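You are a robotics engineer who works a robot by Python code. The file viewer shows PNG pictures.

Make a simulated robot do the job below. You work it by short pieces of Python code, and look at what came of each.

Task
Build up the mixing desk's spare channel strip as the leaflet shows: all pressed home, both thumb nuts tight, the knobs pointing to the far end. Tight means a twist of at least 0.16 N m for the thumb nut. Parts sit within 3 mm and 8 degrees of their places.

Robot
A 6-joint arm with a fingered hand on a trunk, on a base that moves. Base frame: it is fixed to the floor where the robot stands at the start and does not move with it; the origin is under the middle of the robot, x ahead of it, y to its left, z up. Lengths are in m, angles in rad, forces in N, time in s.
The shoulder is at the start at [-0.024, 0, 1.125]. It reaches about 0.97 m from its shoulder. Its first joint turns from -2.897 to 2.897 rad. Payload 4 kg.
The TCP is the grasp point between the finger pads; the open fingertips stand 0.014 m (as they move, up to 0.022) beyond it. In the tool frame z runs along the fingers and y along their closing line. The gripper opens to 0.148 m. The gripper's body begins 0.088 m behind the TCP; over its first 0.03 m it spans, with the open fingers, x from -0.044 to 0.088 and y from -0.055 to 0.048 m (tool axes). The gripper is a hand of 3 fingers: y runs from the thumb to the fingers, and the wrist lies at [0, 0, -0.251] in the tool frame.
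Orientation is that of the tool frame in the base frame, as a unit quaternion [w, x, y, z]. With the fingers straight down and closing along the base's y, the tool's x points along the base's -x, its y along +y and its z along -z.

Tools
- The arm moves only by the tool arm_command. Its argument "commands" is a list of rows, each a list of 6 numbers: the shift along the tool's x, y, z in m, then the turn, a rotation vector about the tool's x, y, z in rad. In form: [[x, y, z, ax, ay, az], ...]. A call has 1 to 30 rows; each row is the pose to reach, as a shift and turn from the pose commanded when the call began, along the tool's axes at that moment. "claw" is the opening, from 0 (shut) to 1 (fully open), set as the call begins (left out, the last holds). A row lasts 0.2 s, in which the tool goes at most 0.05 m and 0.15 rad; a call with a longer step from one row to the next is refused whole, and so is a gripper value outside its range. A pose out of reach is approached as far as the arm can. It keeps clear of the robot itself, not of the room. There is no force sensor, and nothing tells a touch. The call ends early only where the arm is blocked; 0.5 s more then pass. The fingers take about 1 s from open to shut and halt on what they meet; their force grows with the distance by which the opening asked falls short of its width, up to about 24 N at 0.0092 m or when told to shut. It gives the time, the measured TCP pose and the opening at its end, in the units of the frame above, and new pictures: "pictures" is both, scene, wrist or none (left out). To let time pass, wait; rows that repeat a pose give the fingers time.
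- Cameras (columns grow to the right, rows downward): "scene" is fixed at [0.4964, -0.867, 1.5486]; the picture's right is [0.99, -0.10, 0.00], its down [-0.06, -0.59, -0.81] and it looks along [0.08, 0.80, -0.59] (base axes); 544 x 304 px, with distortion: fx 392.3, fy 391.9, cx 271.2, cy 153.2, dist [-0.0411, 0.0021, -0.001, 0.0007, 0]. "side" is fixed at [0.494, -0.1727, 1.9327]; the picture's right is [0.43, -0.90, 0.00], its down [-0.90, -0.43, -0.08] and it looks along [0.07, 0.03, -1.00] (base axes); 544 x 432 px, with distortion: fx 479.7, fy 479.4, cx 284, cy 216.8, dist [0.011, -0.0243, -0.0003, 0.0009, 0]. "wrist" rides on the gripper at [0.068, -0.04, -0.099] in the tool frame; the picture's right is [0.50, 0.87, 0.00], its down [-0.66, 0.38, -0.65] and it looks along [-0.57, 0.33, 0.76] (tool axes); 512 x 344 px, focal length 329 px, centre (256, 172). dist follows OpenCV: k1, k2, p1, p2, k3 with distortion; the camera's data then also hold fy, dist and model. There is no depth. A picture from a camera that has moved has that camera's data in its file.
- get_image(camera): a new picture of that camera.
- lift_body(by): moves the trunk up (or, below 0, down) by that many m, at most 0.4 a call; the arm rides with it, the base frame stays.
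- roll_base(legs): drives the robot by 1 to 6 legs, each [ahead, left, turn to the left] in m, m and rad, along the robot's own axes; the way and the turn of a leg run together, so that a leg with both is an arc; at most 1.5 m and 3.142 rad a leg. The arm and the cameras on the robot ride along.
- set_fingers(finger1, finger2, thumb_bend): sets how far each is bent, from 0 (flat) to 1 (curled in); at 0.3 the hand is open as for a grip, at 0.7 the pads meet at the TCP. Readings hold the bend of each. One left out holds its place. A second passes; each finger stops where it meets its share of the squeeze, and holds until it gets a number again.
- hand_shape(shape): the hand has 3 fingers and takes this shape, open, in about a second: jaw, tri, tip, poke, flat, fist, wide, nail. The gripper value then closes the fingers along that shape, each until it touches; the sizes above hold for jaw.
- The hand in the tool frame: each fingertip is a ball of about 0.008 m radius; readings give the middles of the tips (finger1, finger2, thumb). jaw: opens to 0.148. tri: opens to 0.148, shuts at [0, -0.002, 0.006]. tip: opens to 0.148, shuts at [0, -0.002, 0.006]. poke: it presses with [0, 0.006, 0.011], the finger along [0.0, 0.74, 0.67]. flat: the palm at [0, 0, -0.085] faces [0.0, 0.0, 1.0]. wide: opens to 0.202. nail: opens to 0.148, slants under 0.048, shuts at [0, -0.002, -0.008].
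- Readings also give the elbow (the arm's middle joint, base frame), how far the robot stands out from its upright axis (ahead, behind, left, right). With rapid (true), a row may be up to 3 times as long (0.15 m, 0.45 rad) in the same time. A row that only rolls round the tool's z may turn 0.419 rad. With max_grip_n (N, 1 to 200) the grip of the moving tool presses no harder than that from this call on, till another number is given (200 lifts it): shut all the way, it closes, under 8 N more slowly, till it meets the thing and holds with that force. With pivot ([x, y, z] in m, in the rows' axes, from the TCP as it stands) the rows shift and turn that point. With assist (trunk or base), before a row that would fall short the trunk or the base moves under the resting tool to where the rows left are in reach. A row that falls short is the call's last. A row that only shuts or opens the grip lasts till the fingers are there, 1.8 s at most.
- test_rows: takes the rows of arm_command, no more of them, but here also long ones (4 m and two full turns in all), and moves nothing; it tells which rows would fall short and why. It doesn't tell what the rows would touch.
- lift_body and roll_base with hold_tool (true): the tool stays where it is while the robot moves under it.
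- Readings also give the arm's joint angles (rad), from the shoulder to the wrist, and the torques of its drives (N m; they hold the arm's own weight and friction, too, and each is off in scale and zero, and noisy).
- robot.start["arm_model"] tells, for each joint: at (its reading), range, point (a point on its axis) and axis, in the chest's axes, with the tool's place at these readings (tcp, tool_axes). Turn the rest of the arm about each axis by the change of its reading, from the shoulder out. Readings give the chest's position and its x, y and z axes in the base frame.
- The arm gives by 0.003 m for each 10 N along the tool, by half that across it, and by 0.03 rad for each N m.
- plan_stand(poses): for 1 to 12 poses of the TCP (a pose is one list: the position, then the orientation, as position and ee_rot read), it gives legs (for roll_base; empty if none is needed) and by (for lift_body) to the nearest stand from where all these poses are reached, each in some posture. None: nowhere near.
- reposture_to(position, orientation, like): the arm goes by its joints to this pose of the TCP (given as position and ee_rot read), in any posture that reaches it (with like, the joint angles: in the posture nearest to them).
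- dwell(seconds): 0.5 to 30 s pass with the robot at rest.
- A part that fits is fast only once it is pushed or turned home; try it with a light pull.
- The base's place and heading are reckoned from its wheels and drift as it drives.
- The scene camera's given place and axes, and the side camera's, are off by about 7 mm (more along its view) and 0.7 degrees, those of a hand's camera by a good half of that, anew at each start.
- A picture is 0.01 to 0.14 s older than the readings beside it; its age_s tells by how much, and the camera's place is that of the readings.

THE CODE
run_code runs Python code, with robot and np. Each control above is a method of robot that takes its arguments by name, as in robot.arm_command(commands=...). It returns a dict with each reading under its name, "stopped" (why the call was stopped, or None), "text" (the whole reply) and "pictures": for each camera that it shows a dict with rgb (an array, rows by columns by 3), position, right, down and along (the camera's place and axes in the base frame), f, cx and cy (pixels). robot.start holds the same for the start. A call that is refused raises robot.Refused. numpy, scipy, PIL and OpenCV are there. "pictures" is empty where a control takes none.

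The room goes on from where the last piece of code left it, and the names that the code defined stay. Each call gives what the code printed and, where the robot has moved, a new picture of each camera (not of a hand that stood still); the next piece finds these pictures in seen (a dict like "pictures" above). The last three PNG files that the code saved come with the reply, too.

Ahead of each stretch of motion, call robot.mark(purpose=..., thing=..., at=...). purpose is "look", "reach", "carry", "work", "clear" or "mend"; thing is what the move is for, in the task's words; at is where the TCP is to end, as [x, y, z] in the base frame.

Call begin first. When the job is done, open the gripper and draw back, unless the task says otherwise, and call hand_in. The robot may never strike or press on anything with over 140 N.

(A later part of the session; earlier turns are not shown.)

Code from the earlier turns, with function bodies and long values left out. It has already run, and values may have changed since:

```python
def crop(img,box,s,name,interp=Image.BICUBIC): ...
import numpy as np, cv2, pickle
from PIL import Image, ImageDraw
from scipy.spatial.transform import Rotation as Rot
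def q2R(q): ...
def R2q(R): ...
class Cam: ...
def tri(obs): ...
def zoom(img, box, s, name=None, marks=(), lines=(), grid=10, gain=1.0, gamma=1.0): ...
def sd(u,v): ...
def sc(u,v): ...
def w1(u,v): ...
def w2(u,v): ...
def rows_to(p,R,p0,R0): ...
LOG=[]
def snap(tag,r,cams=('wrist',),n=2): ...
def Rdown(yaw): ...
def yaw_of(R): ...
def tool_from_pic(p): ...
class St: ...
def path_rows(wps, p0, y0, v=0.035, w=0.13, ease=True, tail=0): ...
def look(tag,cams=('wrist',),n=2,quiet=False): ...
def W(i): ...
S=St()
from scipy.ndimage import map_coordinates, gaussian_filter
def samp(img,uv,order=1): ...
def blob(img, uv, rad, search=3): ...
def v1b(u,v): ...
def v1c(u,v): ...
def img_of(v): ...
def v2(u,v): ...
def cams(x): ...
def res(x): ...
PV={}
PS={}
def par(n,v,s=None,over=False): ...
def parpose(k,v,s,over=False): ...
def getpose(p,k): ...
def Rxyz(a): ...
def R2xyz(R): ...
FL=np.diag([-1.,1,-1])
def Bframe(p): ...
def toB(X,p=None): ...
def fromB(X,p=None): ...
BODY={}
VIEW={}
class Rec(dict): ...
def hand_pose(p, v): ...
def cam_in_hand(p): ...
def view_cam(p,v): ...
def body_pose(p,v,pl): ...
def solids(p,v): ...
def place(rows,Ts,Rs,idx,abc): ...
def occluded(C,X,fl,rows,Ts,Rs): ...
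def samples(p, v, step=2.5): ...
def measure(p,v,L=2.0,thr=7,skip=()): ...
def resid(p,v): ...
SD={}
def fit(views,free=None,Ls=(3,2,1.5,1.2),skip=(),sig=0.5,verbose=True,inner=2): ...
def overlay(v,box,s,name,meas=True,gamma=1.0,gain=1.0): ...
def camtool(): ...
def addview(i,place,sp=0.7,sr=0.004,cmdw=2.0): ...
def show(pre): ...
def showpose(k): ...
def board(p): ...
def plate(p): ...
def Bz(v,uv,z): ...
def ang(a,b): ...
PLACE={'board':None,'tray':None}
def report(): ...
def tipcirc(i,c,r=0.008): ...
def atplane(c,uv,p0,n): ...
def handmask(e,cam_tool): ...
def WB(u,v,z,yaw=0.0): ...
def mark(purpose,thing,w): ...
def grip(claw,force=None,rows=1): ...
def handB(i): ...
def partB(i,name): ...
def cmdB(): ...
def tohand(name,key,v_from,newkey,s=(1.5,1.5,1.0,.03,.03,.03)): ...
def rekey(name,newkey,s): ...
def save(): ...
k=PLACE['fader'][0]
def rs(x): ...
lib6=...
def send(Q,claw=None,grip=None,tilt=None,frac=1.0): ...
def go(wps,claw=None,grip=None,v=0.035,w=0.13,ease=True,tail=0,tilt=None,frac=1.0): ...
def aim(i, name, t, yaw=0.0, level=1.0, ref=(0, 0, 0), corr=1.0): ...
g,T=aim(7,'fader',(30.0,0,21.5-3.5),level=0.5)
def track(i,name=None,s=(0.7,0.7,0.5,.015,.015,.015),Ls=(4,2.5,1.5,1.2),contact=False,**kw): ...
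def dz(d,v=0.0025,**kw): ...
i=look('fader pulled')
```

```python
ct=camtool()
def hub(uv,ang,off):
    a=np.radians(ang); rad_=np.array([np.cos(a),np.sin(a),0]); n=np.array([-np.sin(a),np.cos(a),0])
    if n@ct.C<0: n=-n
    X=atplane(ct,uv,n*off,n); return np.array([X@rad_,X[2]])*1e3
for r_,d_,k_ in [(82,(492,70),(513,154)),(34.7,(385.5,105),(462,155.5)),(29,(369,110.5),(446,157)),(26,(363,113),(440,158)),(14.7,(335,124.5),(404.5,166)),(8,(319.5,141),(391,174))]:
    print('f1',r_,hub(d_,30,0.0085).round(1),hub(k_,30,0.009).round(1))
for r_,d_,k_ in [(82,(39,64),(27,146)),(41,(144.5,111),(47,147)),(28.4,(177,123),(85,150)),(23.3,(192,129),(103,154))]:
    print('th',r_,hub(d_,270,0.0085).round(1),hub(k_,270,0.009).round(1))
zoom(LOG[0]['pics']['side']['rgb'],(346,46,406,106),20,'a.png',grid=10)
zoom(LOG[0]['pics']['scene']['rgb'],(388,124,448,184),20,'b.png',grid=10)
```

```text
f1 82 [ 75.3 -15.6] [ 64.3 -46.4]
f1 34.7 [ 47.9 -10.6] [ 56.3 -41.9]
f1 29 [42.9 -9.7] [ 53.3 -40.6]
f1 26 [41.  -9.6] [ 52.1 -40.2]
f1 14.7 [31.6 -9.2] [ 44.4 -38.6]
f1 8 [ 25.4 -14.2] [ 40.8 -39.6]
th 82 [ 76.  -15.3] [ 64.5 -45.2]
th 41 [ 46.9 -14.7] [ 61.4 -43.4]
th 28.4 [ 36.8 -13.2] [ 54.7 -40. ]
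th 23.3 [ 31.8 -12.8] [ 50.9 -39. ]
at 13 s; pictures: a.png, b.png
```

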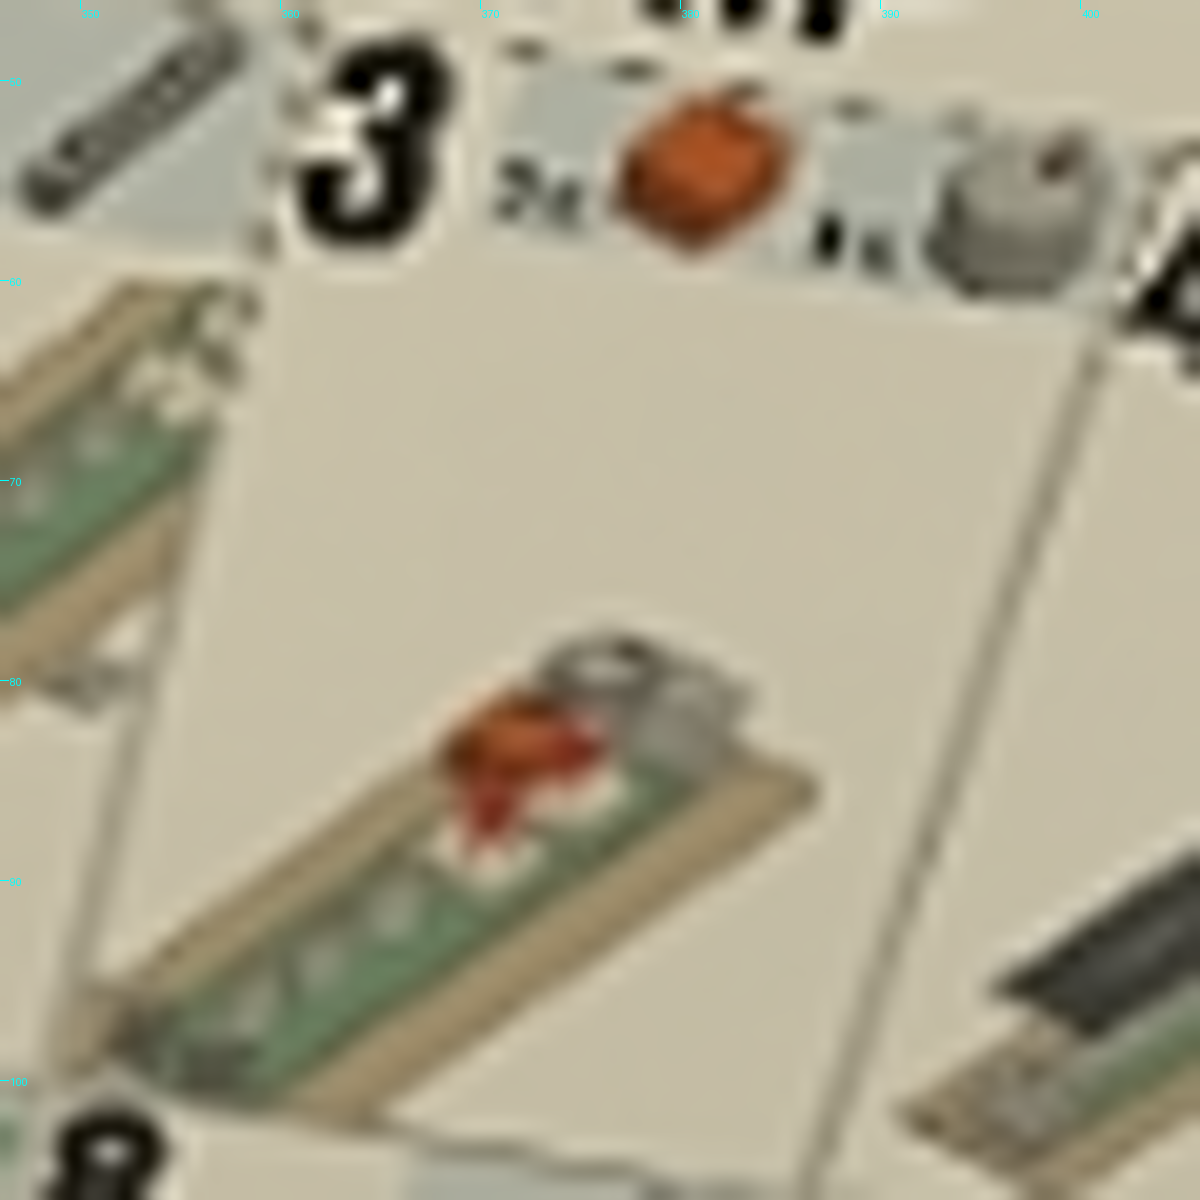

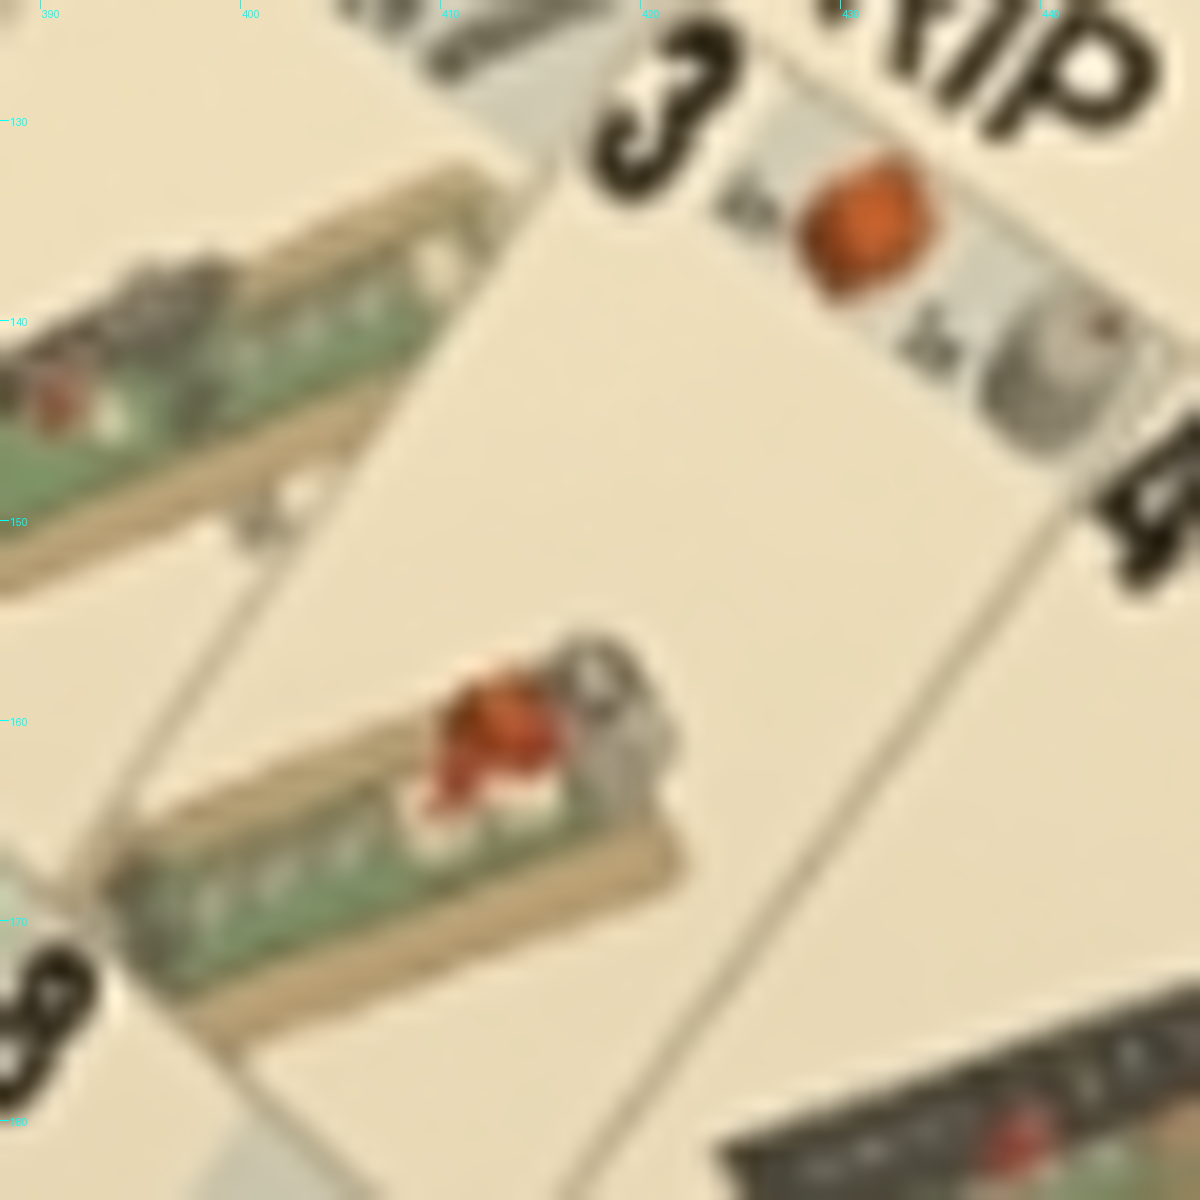

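```python
def settle(name,i,key,s=(0.5,0.5,0.5,.01,.01,.01)):
    t,R=body_pose(PV,i,VIEW[i]['place'][name]); parpose(key,list(t)+list(R2xyz(R)),s,True); PLACE[name]=(key,'B')
settle('fader',10,'faderIn')
mark('clear','fader',WB(39,5,62))
grip(0.28)
cp=getpose(PV,'can0')
g=WB(cp[0],cp[1],6,30)
mark('reach','grey can',g)
go([WB(39,5,66,4),WB(cp[0],cp[1],62,30),g],tilt=np.eye(3),frac=0.5,v=0.04)
i=look('at can'); track(i)
overlay(i,(0,0,512,344),3,'a.png'); save()
```

```text
#11 at can cmd [ 0.6675 -0.1488  0.85  ] 47.11 | pic-cmd mm [1.25 1.6  0.8 ] rot deg [-0.11  0.02 -0.06] | read-pic [ 1.09  0.2  -1.14]
   w 0.042 [0.59, 0.59, 0.59] [[0.0252, 0.0146, 0.006], [-0.0254, 0.0132, 0.006], [-0.0007, -0.029, 0.0063]] q [0.284, 0.684, 0.0, 1.695, 0.059, 0.639, -2.717] tq [0.35, -20.0, -0.08, -5.46, -0.08, -0.09, 0.07] chest [0.1273, 0.0005, 1.13]
fit {11: (259, 0.5)}
cmd (array([ 124.49, -200.24,    6.  ]), 30.0) hand (array([ 125.98, -200.77,    6.87]), array([-0.82, -0.41, 29.85])) sd [0.03 0.05 0.09]
at 17 s; pictures: scene, wrist, side, a.png
```

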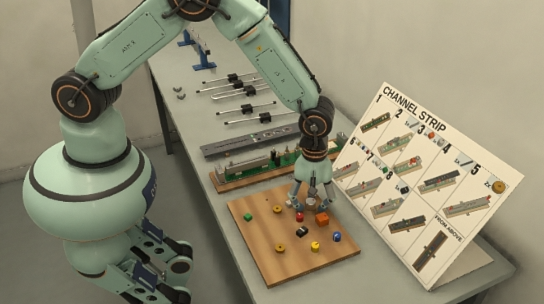

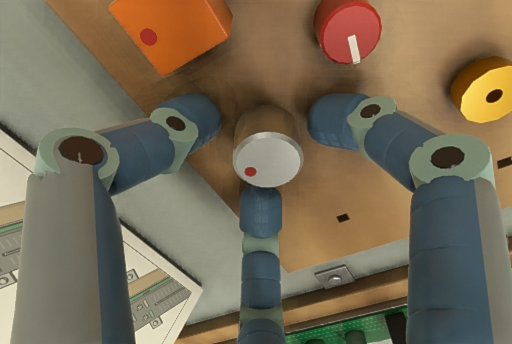

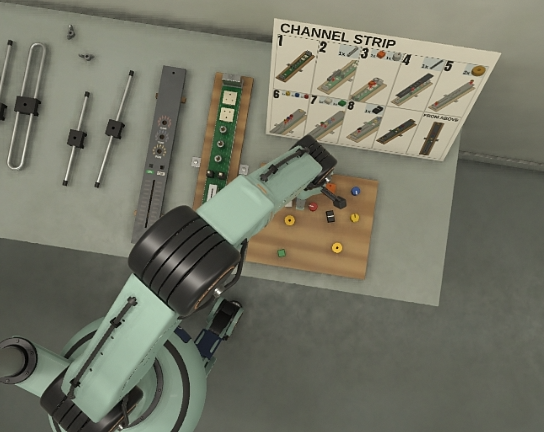

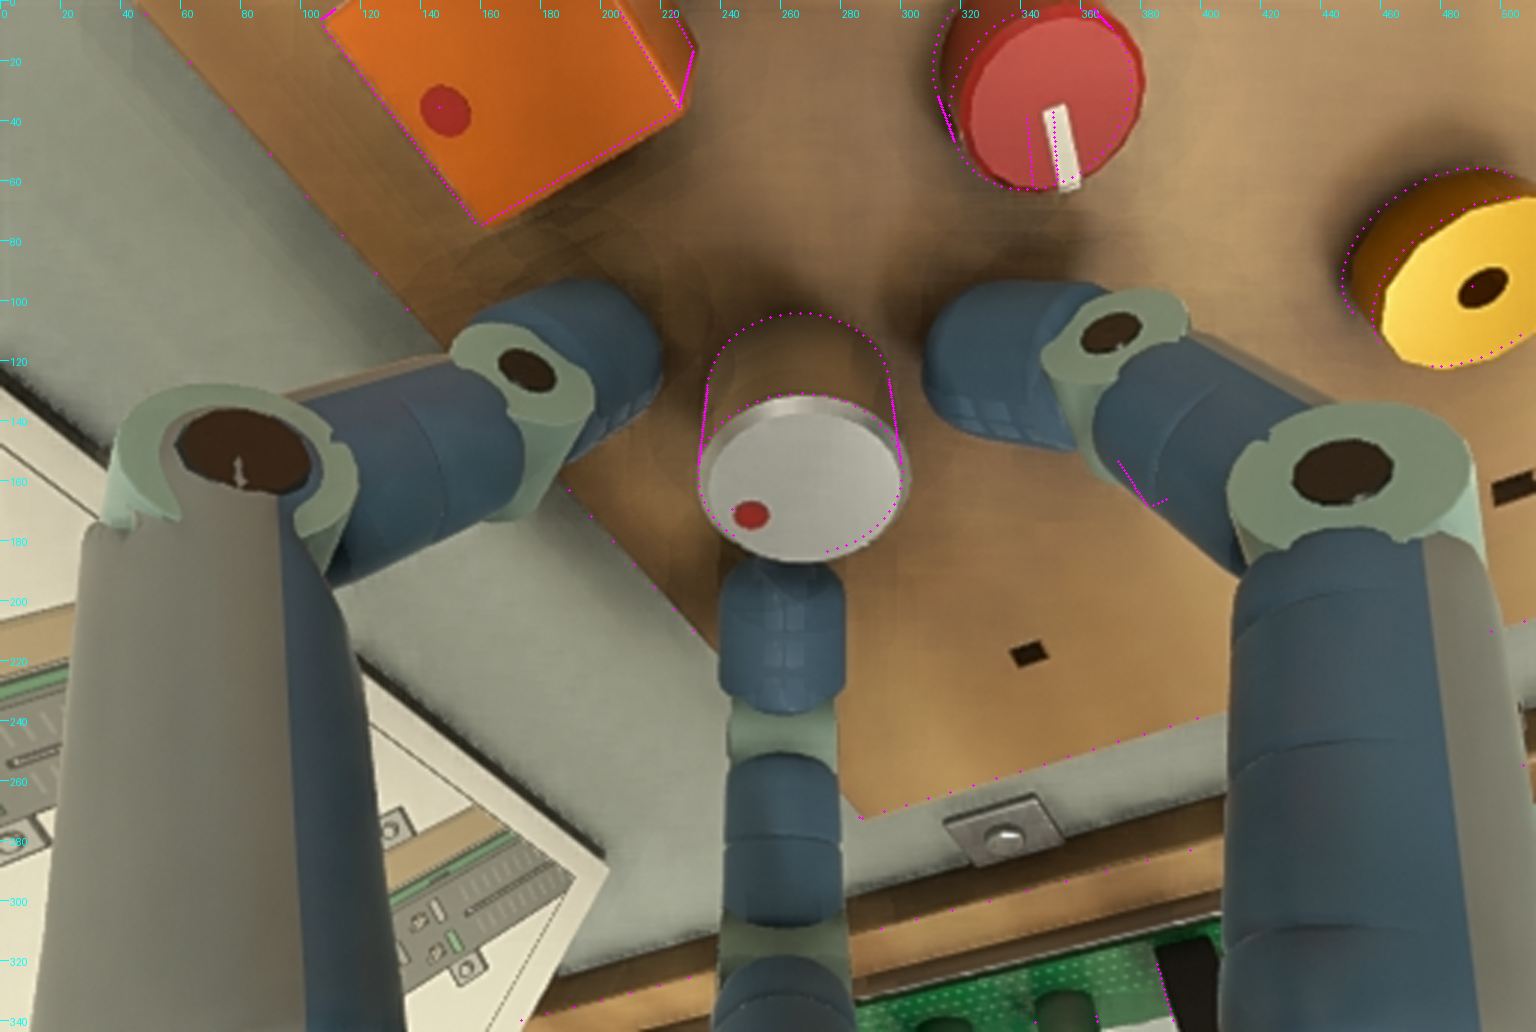

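```python
lib7=r'''
def coarse(v,keys,rng,step,only=None,blur=1.0):
    # grid search of a few parameters for the best edge support
    img=VIEW[v]['img']; gx=np.stack([gaussian_filter(img[...,c],blur,order=(0,1)) for c in range(3)],-1); gy=np.stack([gaussian_filter(img[...,c],blur,order=(1,0)) for c in range(3)],-1)
    s=samples(PV,v); m=~s['isP']
    if only: m&=np.array([s['names'][i].startswith(only) for i in s['I']],bool)
    I,A,N=s['I'][m],s['A'][m],s['N'][m]
    def uvs():
        names,fl,rows,Ts,Rs=solids(PV,v); return view_cam(PV,v).proj(place(rows,Ts,Rs,I,A))
    u0=uvs(); J=[]
    for k in keys:
        o=PV[k]; PV[k]=o+1e-4; J.append((uvs()-u0)/1e-4); PV[k]=o
    J=np.array(J); import itertools
    G=np.array(list(itertools.product(*[np.arange(-r,r+1e-9,st) for r,st in zip(rng,step)]))); sc=np.zeros(len(G))
    H,Wd=img.shape[:2]
    for a in range(0,len(G),300):
        uv=u0[None]+np.einsum('gk,knd->gnd',G[a:a+300],J); x=uv[...,0].astype(int).clip(0,Wd-1); y=uv[...,1].astype(int).clip(0,H-1)
        g=np.linalg.norm(gx[y,x]*N[None,:,0,None]+gy[y,x]*N[None,:,1,None],axis=-1); sc[a:a+300]=np.sqrt(np.minimum(g,25)).mean(1)
    b=G[sc.argmax()]
    for k,d in zip(keys,b): PV[k]+=d
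    return b
def track(i,name=None,s=(0.7,0.7,0.5,.015,.015,.015),Ls=(2.5,1.5,1.2),contact=False,prng=(2,2,1),**kw):
    if name: rekey(name,'%s_%d'%(name,i),s)
    if contact: kw.update(cmdw=0,sp=1.2)
    addview(i,PLACE,**kw); fr=('V%d.'%i,)+((PLACE[name][0]+'.',) if name else ())
    coarse(i,['V%d.%d'%(i,k) for k in range(3)],(3,3,3),(.4,.4,.5))
    if name: coarse(i,[PLACE[name][0]+'.%d'%k for k in range(3)],prng,(.25,.25,.5),only=name+'/')
    fit([i],free=lambda k:k.startswith(fr),Ls=Ls)
    print('cmd',cmdB(),'hand',handB(i),'sd',np.array([SD['V%d.%d'%(i,k)] for k in range(3)]).round(2))
    if name: showpose(PLACE[name][0]); print(name,'in B',partB(i,name))
def dz(d,v=0.0025,**kw): return go(list(S.p+[0,0,d/1e3])+[S.yaw],v=v,ease=False,**kw)
def settle(name,i,key,s=(0.5,0.5,0.5,.01,.01,.01)):
    t,R=body_pose(PV,i,VIEW[i]['place'][name]); parpose(key,list(t)+list(R2xyz(R)),s,True); PLACE[name]=(key,'B')
'''
open('/workdir/lib7.py','w').write(lib7); exec(lib7)
par('canc',1.3,0.3); par('knc',0.6,0.3)
BODY['can']=lambda p:[('body','Ctsb',0,0,-p['canh'],-p['canc'],p['canr'],p['canr']),('top','Ct',0,0,-p['canc'],0,p['canr']-p['canc'],p['canr']-p['canc']),('dot','P',p['cand'],0,0,0,2.2,2.2)]
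BODY['orange']=lambda p:[('body','Btvb',0,0,-p['orh'],0,p['orx'],p['ory']),('dot','P',p['ord_'],0,0,0,2.3,2.3)]
for n in ('red','blue','yellow'): BODY[n]=lambda p:[('body','Ctosb',0,0,-p['knh'],-p['knc'],p['knr'],p['knr']),('top','C',0,0,-p['knc'],0,p['knr']-p['knc'],p['knr']-p['knc']),('ptr','Bt',p['ptu'],0,0,0.3,p['ptx'],p['pty'])]
BODY['tray']=lambda p:[('tray','Btb',(p['t0']+p['t1'])/2,(p['t2']+p['t3'])/2,p['tz'],p['trz'],(p['t1']-p['t0'])/2,(p['t3']-p['t2'])/2)]
PV['can0.2']+=0.8; PV['canh']+=0.8; PV['cand']=9.3
for n in ('red','blue','yellow'): PV[n+'0.2']+=0.4
track(11)
ALL=[0,1,2,3,4,6,7,8,11,'side','scene']
fit(ALL,Ls=(2,1.5,1.2,1.2)); report(); print(handB(11))
overlay(11,(0,0,512,344),3,'a.png')
```

```text
fit {11: (417, 0.35)}
cmd (array([ 124.49, -200.24,    6.  ]), 30.0) hand (array([ 126.89, -201.07,    5.65]), array([-0.17, -0.02, 30.04])) sd [0.02 0.03 0.06]
fit {0: (1016, 0.15), 1: (1175, 0.14), 2: (954, 0.14), 3: (733, 0.15), 4: (512, 0.16), 6: (546, 0.15), 7: (509, 0.14), 8: (487, 0.15), 11: (478, 0.15), 'side': (993, 0.21), 'scene': (932, 0.14)}
tz=-28.14(0.18) bz=-16.80(0.11) b0=-72.66(0.19) b1=361.98(0.59) bw=44.61(0.07) pz=-6.00(2.50) uN=-51.01(0.11) uF=340.59(0.54) kx=7.38(0.05) ky=20.65(0.09) kz=23.27(0.18) str_=2.37(0.08) stz=35.00(2.50) fs=79.99(0.16) sh=9.08(0.04) u1=260.59(0.46) u2=300.62(0.50) h1=15.35(0.18) h2=15.40(0.15) s1a=253.69(0.49) s1b=267.51(0.44) s1v=6.02(0.20) s2a=308.66(0.56) s2b=295.46(0.49) s2v=6.90(0.22) swu=116.94(0.17) swv=12.96(0.03) swh=6.72(0.02) swz=21.37(0.11) smh=2.49(0.02) smz=34.35(0.14) po0=152.98(0.22) pod=33.99(0.08) por=7.92(0.04) poz=19.84(0.14) shr=2.93(0.06) shz=37.03(0.18) t0=-64.88(0.17) t1=165.14(0.25) t2=-369.76(0.53) t3=-95.12(0.14) trz=-14.49(0.15) fpx=209.48(0.39) fpy=26.73(0.11) fph=7.00(2.50) fdx=62.60(0.13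) fdy=8.84(0.02) fdh=21.86(0.18) fsx=54.11(0.13) fsy=1.14(0.01) lvu=-46.00(2.50) lvx=4.50(2.50) lvy=0.90(2.50) lvh=15.00(2.50) canr=13.94(0.04) canh=21.40(0.12) cand=8.02(0.09) orx=12.61(0.04) ory=11.77(0.04) orh=21.38(0.26) ord_=7.96(0.17) knr=9.32(0.03) knh=16.83(0.15) nr=11.23(0.03) nh=8.87(0.14) btx=7.30(0.03) bth=11.64(0.30) cpx=12.81(0.14) cpy=7.74(0.13) cph=12.13(0.57) fphr=5.16(0.07) fpsu=-114.74(0.41) fpsx=55.93(0.35) fpsy=1.59(0.05) ptu=4.21(0.07) ptx=4.35(0.06) pty=1.18(0.03) B.x=488.82(0.60) B.y=5.53(0.59) B.z=844.70(0.77) B.t=0.30(0.00) f=-0.00(0.00) k1=-0.00(0.00) canc=1.49(0.03) knc=0.97(0.13) Bt deg 17.092207166637387 f -0.0008640018791253154 -0.0015199388844275336
he [-3.24 -0.67 -3.72] [ 0.12  0.29 -0.47] sd [0.46 0.59 0.71] [0.08 0.11 0.13]
side [ 0.36 -9.83  3.29] [-0.09  0.45 -0.43] sd [2.56 2.69 1.62] [0.14 0.13 0.13]
scene [ 0.38  2.23 16.  ] [-0.26 -0.16  0.85] sd [2.26 1.61 1.78] [0.08 0.13 0.1 ]
plate0 [144.55 139.86  -5.29] [ 0.    0.   -0.06] sd [0.32 0.26 0.22] [0.   0.   0.03]
fader0 [  65.36 -129.89    7.09] [0.   0.   0.02] sd [0.18 0.18 0.22] [0.   0.   0.03]
nutA0 [  41.7  -180.82   -2.15] [0. 0. 0.] sd [0.12 0.25 0.22] [0. 0. 0.]
nutB0 [  -3.3  -296.4    -2.06] [0. 0. 0.] sd [0.26 0.43 0.42] [0. 0. 0.]
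can0 [ 124.89 -199.89    7.36] [0.   0.   0.53] sd [0.21 0.28 0.2 ] [0.   0.   0.68]
orange0 [ 124.97 -259.78    7.31] [ 0.    0.   -0.18] sd [0.23 0.35 0.26] [0.   0.   0.16]
red0 [  80.4  -228.99    2.86] [ 0.    0.   83.04] sd [0.17 0.31 0.24] [0.   0.   0.46]
blue0 [ 131.13 -319.57    2.86] [   0.     0.  -155.8] sd [0.36 0.48 0.47] [0.   0.   4.09]
yellow0 [  70.14 -326.06    2.82] [ 0.    0.   14.91] sd [0.32 0.49 0.49] [0.   0.   3.46]
white0 [  79.94 -173.24   -3.25] [0.   0.   8.32] sd [0.27 0.24 0.43] [0.   0.   0.35]
green0 [ -34.4  -173.39   -3.08] [ 0.    0.   23.83] sd [0.36 0.31 0.69] [0.   0.   2.24]
cap0 [  64.97 -271.15   -1.66] [ 0.    0.   17.92] sd [0.29 0.4  0.54] [0.   0.   0.79]
V0 [2.25 0.42 0.  ] [0.02 0.05 0.1 ] sd [0.57 0.72 0.43] [0.08 0.08 0.08]
V1 [-0.35  0.61  0.14] [-0.01  0.01  0.05] sd [0.42 0.39 0.38] [0.08 0.08 0.08]
V2 [-0.35  0.1  -0.33] [-0.01  0.04  0.06] sd [0.3  0.28 0.28] [0.08 0.08 0.08]
V3 [ 0.2  -0.76  0.12] [ 0.01  0.14 -0.02] sd [0.26 0.26 0.27] [0.08 0.08 0.08]
V4 [ 0.07 -0.39  0.61] [ 0.04 -0.    0.18] sd [0.27 0.28 0.29] [0.08 0.09 0.08]
faderH [-9.91 -5.02  2.2 ] [-0.83  0.02 -0.2 ] sd [0.09 0.11 0.3 ] [0.48 0.23 0.1 ]
V5 [-0.2   0.37  0.42] [-0.05  0.09  0.16] sd [0.04 0.03 0.06] [0.04 0.05 0.02]
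fader_6 [-9.78 -5.72  3.17] [ 3.14 -3.14 -2.19] sd [0.55 0.49 0.72] [0.17 0.25 0.17]
V6 [-0.24  0.14 -0.44] [-0.06 -0.01 -0.05] sd [0.33 0.29 0.29] [0.08 0.08 0.08]
tmp [-9.24 -5.57  3.13] [ 3.16 -2.88 -2.13] sd [0 0 0] [0. 0. 0.]
fader_7 [-9.78 -5.73  3.23] [ 3.2  -3.11 -2.19] sd [0.55 0.49 0.69] [0.17 0.25 0.17]
V7 [-0.27  0.43  0.18] [ 0.05 -0.11 -0.07] sd [0.33 0.29 0.29] [0.08 0.09 0.08]
V8 [-0.03  0.43  1.53] [ 0.07 -0.15 -0.02] sd [0.34 0.29 0.3 ] [0.08 0.09 0.08]
fader_8 [-9.7  -5.55  3.73] [ 2.9  -2.63 -2.2 ] sd [0.55 0.49 0.73] [0.18 0.28 0.17]
fader_9 [-9.15 -5.13  3.68] [ 2.72 -2.82 -2.28] sd [0.09 0.12 0.3 ] [0.17 0.28 0.09]
V9 [0.53 0.28 0.04] [ 0.06 -0.03  0.18] sd [0.1  0.06 0.06] [0.04 0.05 0.03]
fader_10 [-8.83 -4.67  2.99] [ 2.71 -2.83 -2.29] sd [0.09 0.12 0.3 ] [0.16 0.28 0.09]
V10 [-0.52 -0.69 -0.53] [ 0.07 -0.12  0.08] sd [0.09 0.06 0.06] [0.03 0.05 0.03]
faderIn [30.5   0.26 21.52] [-0.39 -0.25 -0.15] sd [0.5 0.5 0.5] [0.57 0.57 0.57]
V11 [ 0.82 -0.63 -0.33] [-0.03 -0.05  0.03] sd [0.45 0.45 0.31] [0.09 0.1  0.09]
(array([ 127.09, -200.31,    5.13]), array([-0.1 , -0.  , 30.04]))
at 17 s; pictures: a.png
```

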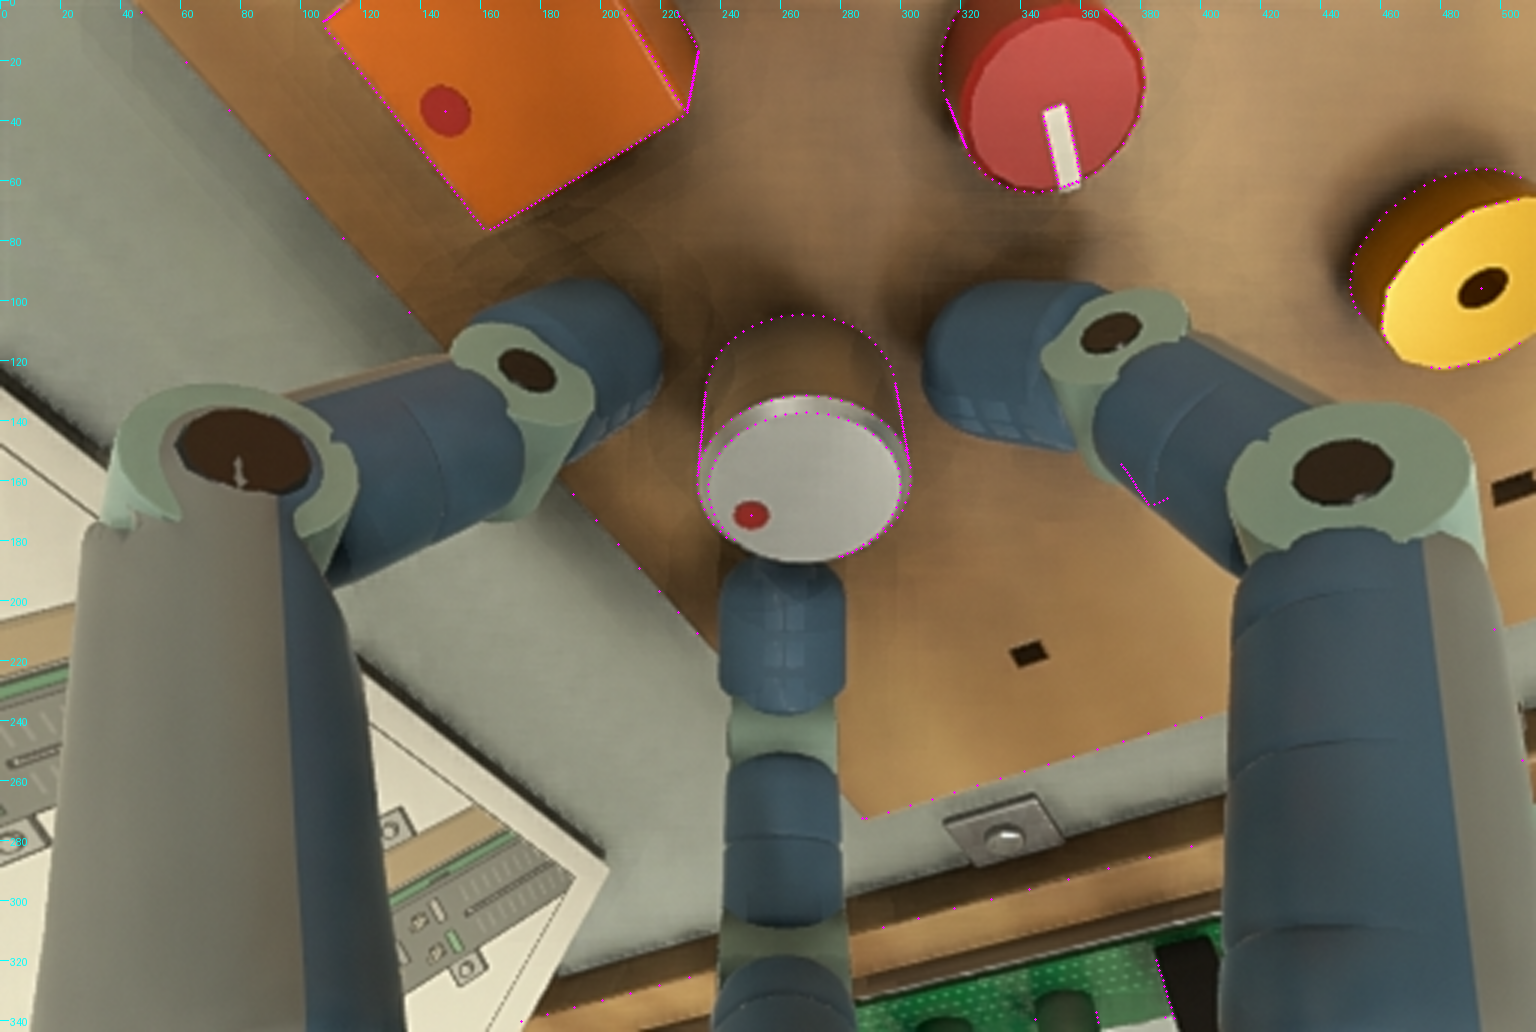

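```python
def shiftB(du,dv,dz_=0,dyaw=0): return list(fromB(toB(S.p)+[du,dv,dz_]))+[S.yaw+np.radians(dyaw)]
go(shiftB(-2.2,0.4,0.5),claw=0.0,ease=False)
i=look('can gripped')
tohand('can',PLACE['can'],11,'canH'); PV['canH.0']=PV['canH.1']=0
track(i,'can',s=(1.5,1.5,1,.02,.02,.05))
overlay(i,(120,20,420,260),4,'a.png')
```

```text
#12 can gripped cmd [ 0.6652 -0.1491  0.8505] 47.11 | pic-cmd mm [1.73 1.37 0.86] rot deg [-0.22  0.01 -0.09] | read-pic [-0.17  0.39 -0.4 ]
   w 0.0286 [0.62, 0.62, 0.63] [[0.0204, 0.0108, 0.0059], [-0.0202, 0.0115, 0.0059], [0.0002, -0.0218, 0.0063]] q [0.286, 0.677, 0.0, 1.705, 0.059, 0.632, -2.719] tq [0.48, -20.42, 0.08, -5.07, -0.02, 0.12, 0.06] chest [0.1273, 0.0006, 1.13]
fit {12: (450, 0.15)}
cmd (array([ 123.19, -199.61,    5.84]), 30.02) hand (array([ 125.02, -199.53,    6.22]), array([-0.18, -0.15, 30.  ])) sd [0.02 0.02 0.05]
can_12 [-0.4  -0.31  1.27] [  0.08  -0.05 -29.56] sd [0.12 0.08 0.2 ] [0.31 0.3  0.76]
can in B (array([ 124.83, -199.99,    7.49]), array([-0.08, -0.15,  0.44]))
at 18 s; pictures: scene, wrist, side, a.png
```

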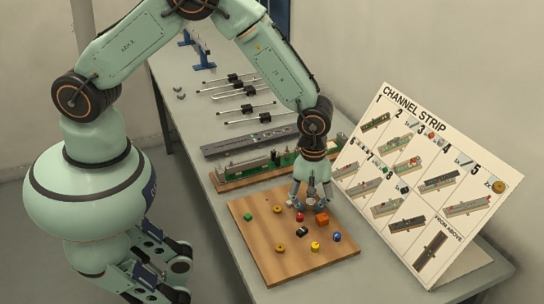

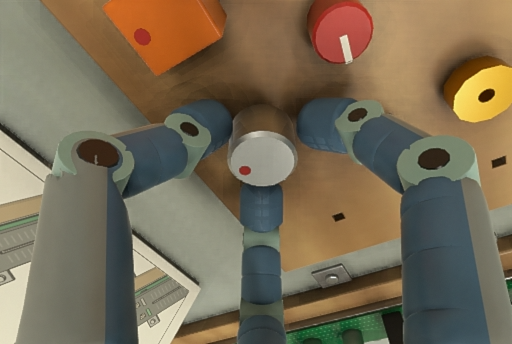

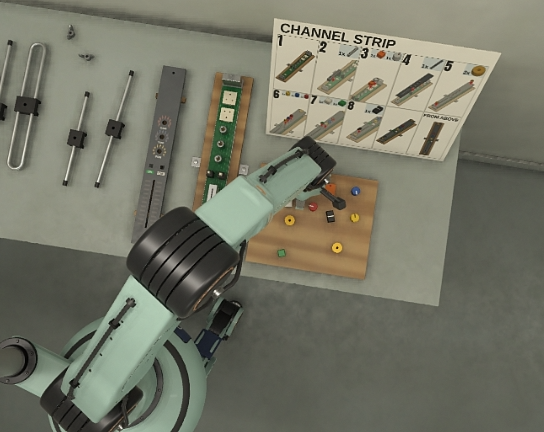

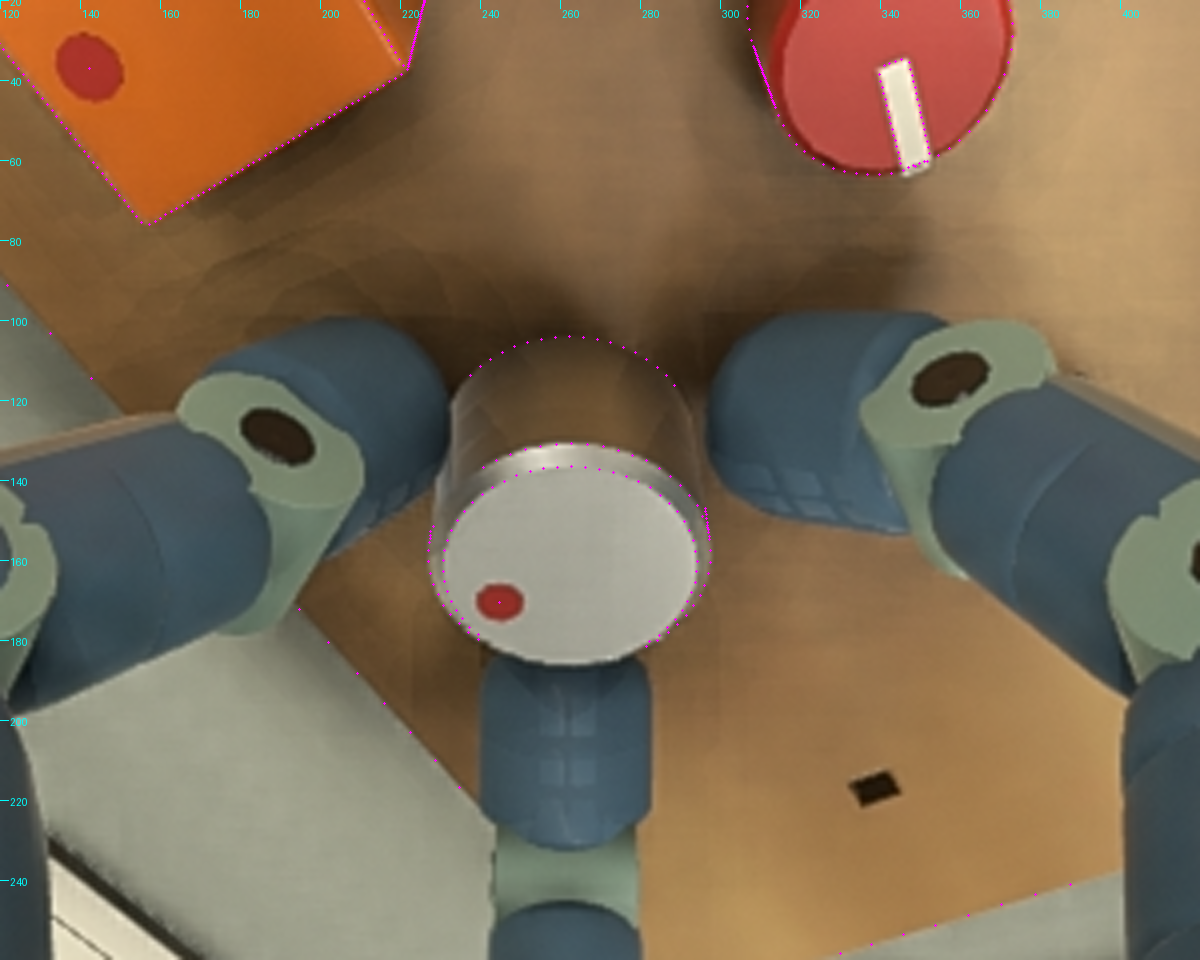

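```python
c_=toB(S.p)
mark('carry','grey can',WB(PV['u2'],0,20))
Q=path_rows([WB(c_[0],c_[1],48,30),WB(195,-65,62,30),WB(PV['u2']-2,0,56,30),WB(PV['u2']-1.5,0,33,30)],S.p,S.yaw,v=0.035)
send(np.vstack([[list(S.p)+[S.yaw]],Q]))
i=look('can hover',('wrist','scene','side')); track(i,'can',s=(1,1,1,.02,.02,.03))
overlay(i,(0,0,512,344),3,'a.png')
zoom(LOG[i]['pics']['side']['rgb'],(260,165,345,210),14,'b.png')
```

```text
#13 can hover cmd [0.7747 0.0934 0.8777] 47.09 | pic-cmd mm [-0.72  1.15 -0.82] rot deg [-0.22  0.09 -0.12] | read-pic [ 0.69 -0.39  2.32]
   w 0.0235 [0.64, 0.66, 0.63] [[0.0167, 0.0109, 0.0052], [-0.0141, 0.0083, 0.0052], [0.0, -0.0189, 0.0046]] q [-0.148, 0.829, 0.0, 1.265, -0.028, 0.918, -2.224] tq [-0.13, -23.99, 0.09, -6.36, 0.08, -0.04, -0.02] chest [0.1274, 0.0005, 1.13]
fit {13: (402, 0.26)}
cmd (array([299.12,  -0.  ,  33.  ]), 30.0) hand (array([299.53,  -0.52,  33.51]), array([ 0.04,  0.25, 30.06])) sd [0.04 0.03 0.06]
can_13 [-1.35  0.38  1.39] [  1.17  -2.63 -29.55] sd [0.15 0.13 0.27] [0.44 0.36 1.72]
can in B (array([298.18,  -0.86,  34.91]), array([ 2.36, -1.44,  0.51]))
at 21 s; pictures: scene, wrist, side, a.png, b.png
```

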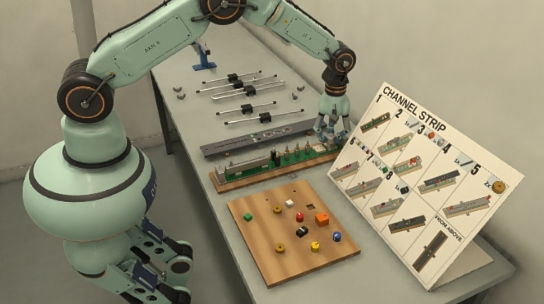

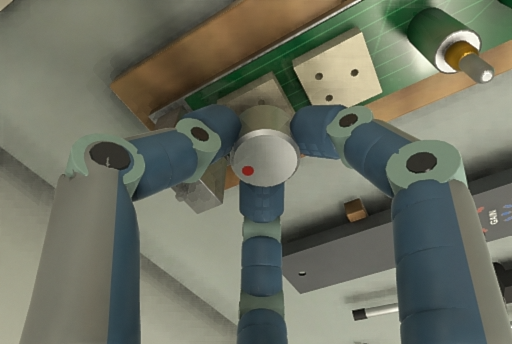

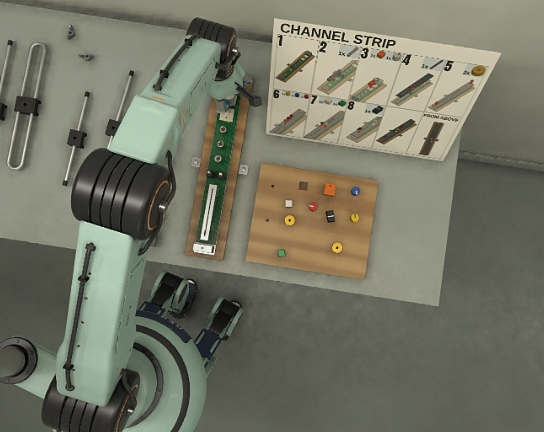

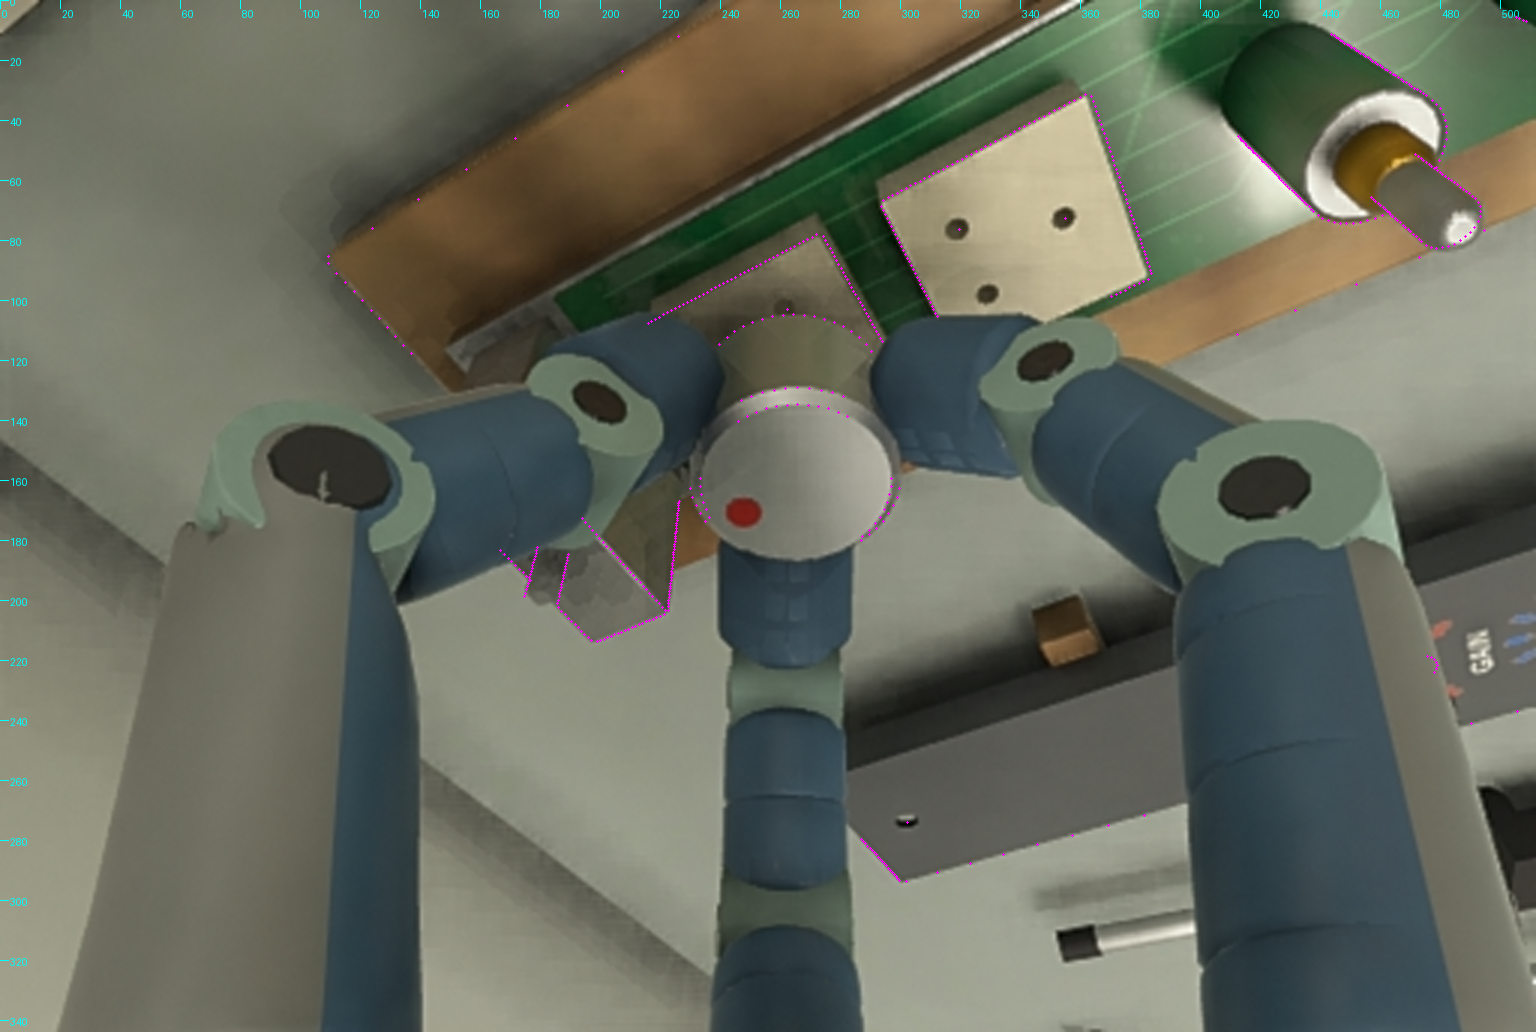

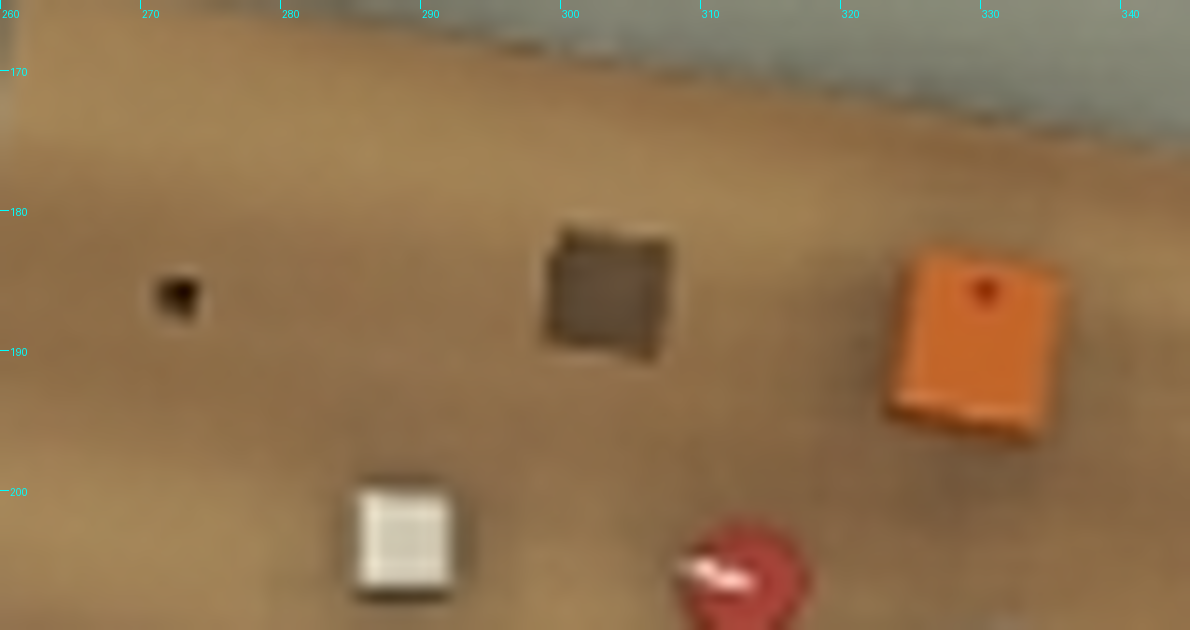

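```python
src=open('/workdir/lib4.py').read()
src_s=src[src.index('def samples('):src.index('def measure(')]
src_s=src_s.replace("""    if VIEW[v].get('mask') is not None: ok&=VIEW[v]['mask'][uv[:,1].astype(int),uv[:,0].astype(int)]==0
""","""    if VIEW[v].get('mask') is not None:
        yy,xx=uv[:,1].astype(int),uv[:,0].astype(int); mk=VIEW[v]['mask'][yy,xx]
        if 'maskp' in VIEW[v]:
            held=np.array([(VIEW[v]['place'][n.split('/')[0]] or (0,0))[1]=='hand' and n.split('/')[0] not in ('fader','plate') or n.split('/')[0] in VIEW[v].get('near',()) for n in names])[I]
            mk=np.where(held,VIEW[v]['maskp'][yy,xx],mk)
        ok&=mk==0
""")
lib8=src_s+r'''
def partmask(img):
    # finger pixels by colour, near the grasp point
    r,g,b=[gaussian_filter(img[...,c],0.7) for c in range(3)]; s=r+g+b+1
    blue=(b/s>0.375)&(r/s<0.275)&(b/s<0.48)&(g/s>0.31)
    kn=(g/s>0.355)&(g/s<0.39)&(b/s>0.295)&(r/s>0.27)&(r/s<0.325)&(s>200)
    m=(blue|kn).astype(np.uint8); m=cv2.morphologyEx(m,cv2.MORPH_OPEN,np.ones((3,3),np.uint8))
    return cv2.erode(m,np.ones((3,3),np.uint8))
_addview0=addview
def addview(i,place,**kw):
    _addview0(i,place,**kw); VIEW[i]['maskp']=partmask(VIEW[i]['img'])
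'''
open('/workdir/lib8.py','w').write(lib8); exec(lib8)
for v in (11,12,13): VIEW[v]['maskp']=partmask(VIEW[v]['img'])
VIEW[11]['near']=('can',)
for j in range(6): PS['can_13.%d'%j]=[1.5,1.5,1,.05,.05,.1][j]
ALL=[0,1,2,3,4,6,7,11,12,13,'side','scene']
fit(ALL,Ls=(2,1.5,1.2)); show(['u1','u2','s1','s2','uF','po','can','h1','h2','B.']); showpose('he'); showpose('can_13'); print(handB(13),partB(13,'can'))
cs=view_cam(PV,'side'); b_,q=blob(LOG[13]['pics']['side']['rgb'],(303.4,186),5,1); print(b_,cs.atz(b_,-14.4)-getpose(PV,'can0')[:3])
overlay(13,(150,20,400,230),5,'a.png'); Image.fromarray(VIEW[13]['maskp']*255).save('b.png')
```

```text
fit {0: (1016, 0.14), 1: (1175, 0.14), 2: (946, 0.15), 3: (733, 0.14), 4: (503, 0.16), 6: (549, 0.15), 7: (511, 0.14), 11: (496, 0.14), 12: (515, 0.14), 13: (495, 0.09), 'side': (993, 0.2), 'scene': (926, 0.15)}
uF=340.42(0.45) u1=260.76(0.33) u2=300.60(0.39) h1=15.03(0.04) h2=15.06(0.07) s1a=253.67(0.33) s1b=267.59(0.35) s1v=6.06(0.09) s2a=308.66(0.53) s2b=295.45(0.45) s2v=6.87(0.22) po0=152.94(0.20) pod=33.94(0.07) por=7.88(0.02) poz=19.93(0.11) canr=13.95(0.03) canh=21.36(0.10) cand=8.02(0.06) B.x=488.64(0.51) B.y=5.43(0.53) B.z=844.79(0.59) B.t=0.30(0.00) can0.0=124.89(0.19) can0.1=-199.80(0.25) can0.2=7.37(0.18) can0.3=0.00(0.00) can0.4=0.00(0.00) can0.5=0.01(0.01) canc=1.50(0.02) canH.0=0.00(0.00) canH.1=0.00(0.00) canH.2=2.24(0.00) canH.3=0.00(0.00) canH.4=-0.00(0.00) canH.5=-0.52(0.00) can_12.0=-0.53(0.49) can_12.1=-0.50(0.44) can_12.2=1.52(0.53) can_12.3=0.00(0.00) can_12.4=-0.00(0.00) can_12.5=-0.51(0.01) can_13.0=-1.56(0.49) can_13.1=0.17(0.44) can_13.2=1.72(0.53) can_13.3=0.02(0.01) can_13.4=-0.05(0.00) can_13.5=-0.49(0.01)
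he [-3.41 -0.71 -4.07] [ 0.1   0.32 -0.5 ] sd [0.43 0.5  0.57] [0.07 0.09 0.11]
can_13 [-1.56  0.17  1.72] [  0.95  -2.98 -27.99] sd [0.49 0.44 0.53] [0.32 0.27 0.76]
(array([299.31,  -0.24,  33.44]), array([ 0.02,  0.18, 29.98])) (array([297.89,  -0.87,  35.16]), array([ 2.33, -1.93,  2.  ]))
[303.3562 186.1313] [  1.0118  -0.1112 -21.7727]
at 21 s; pictures: a.png, b.png
```

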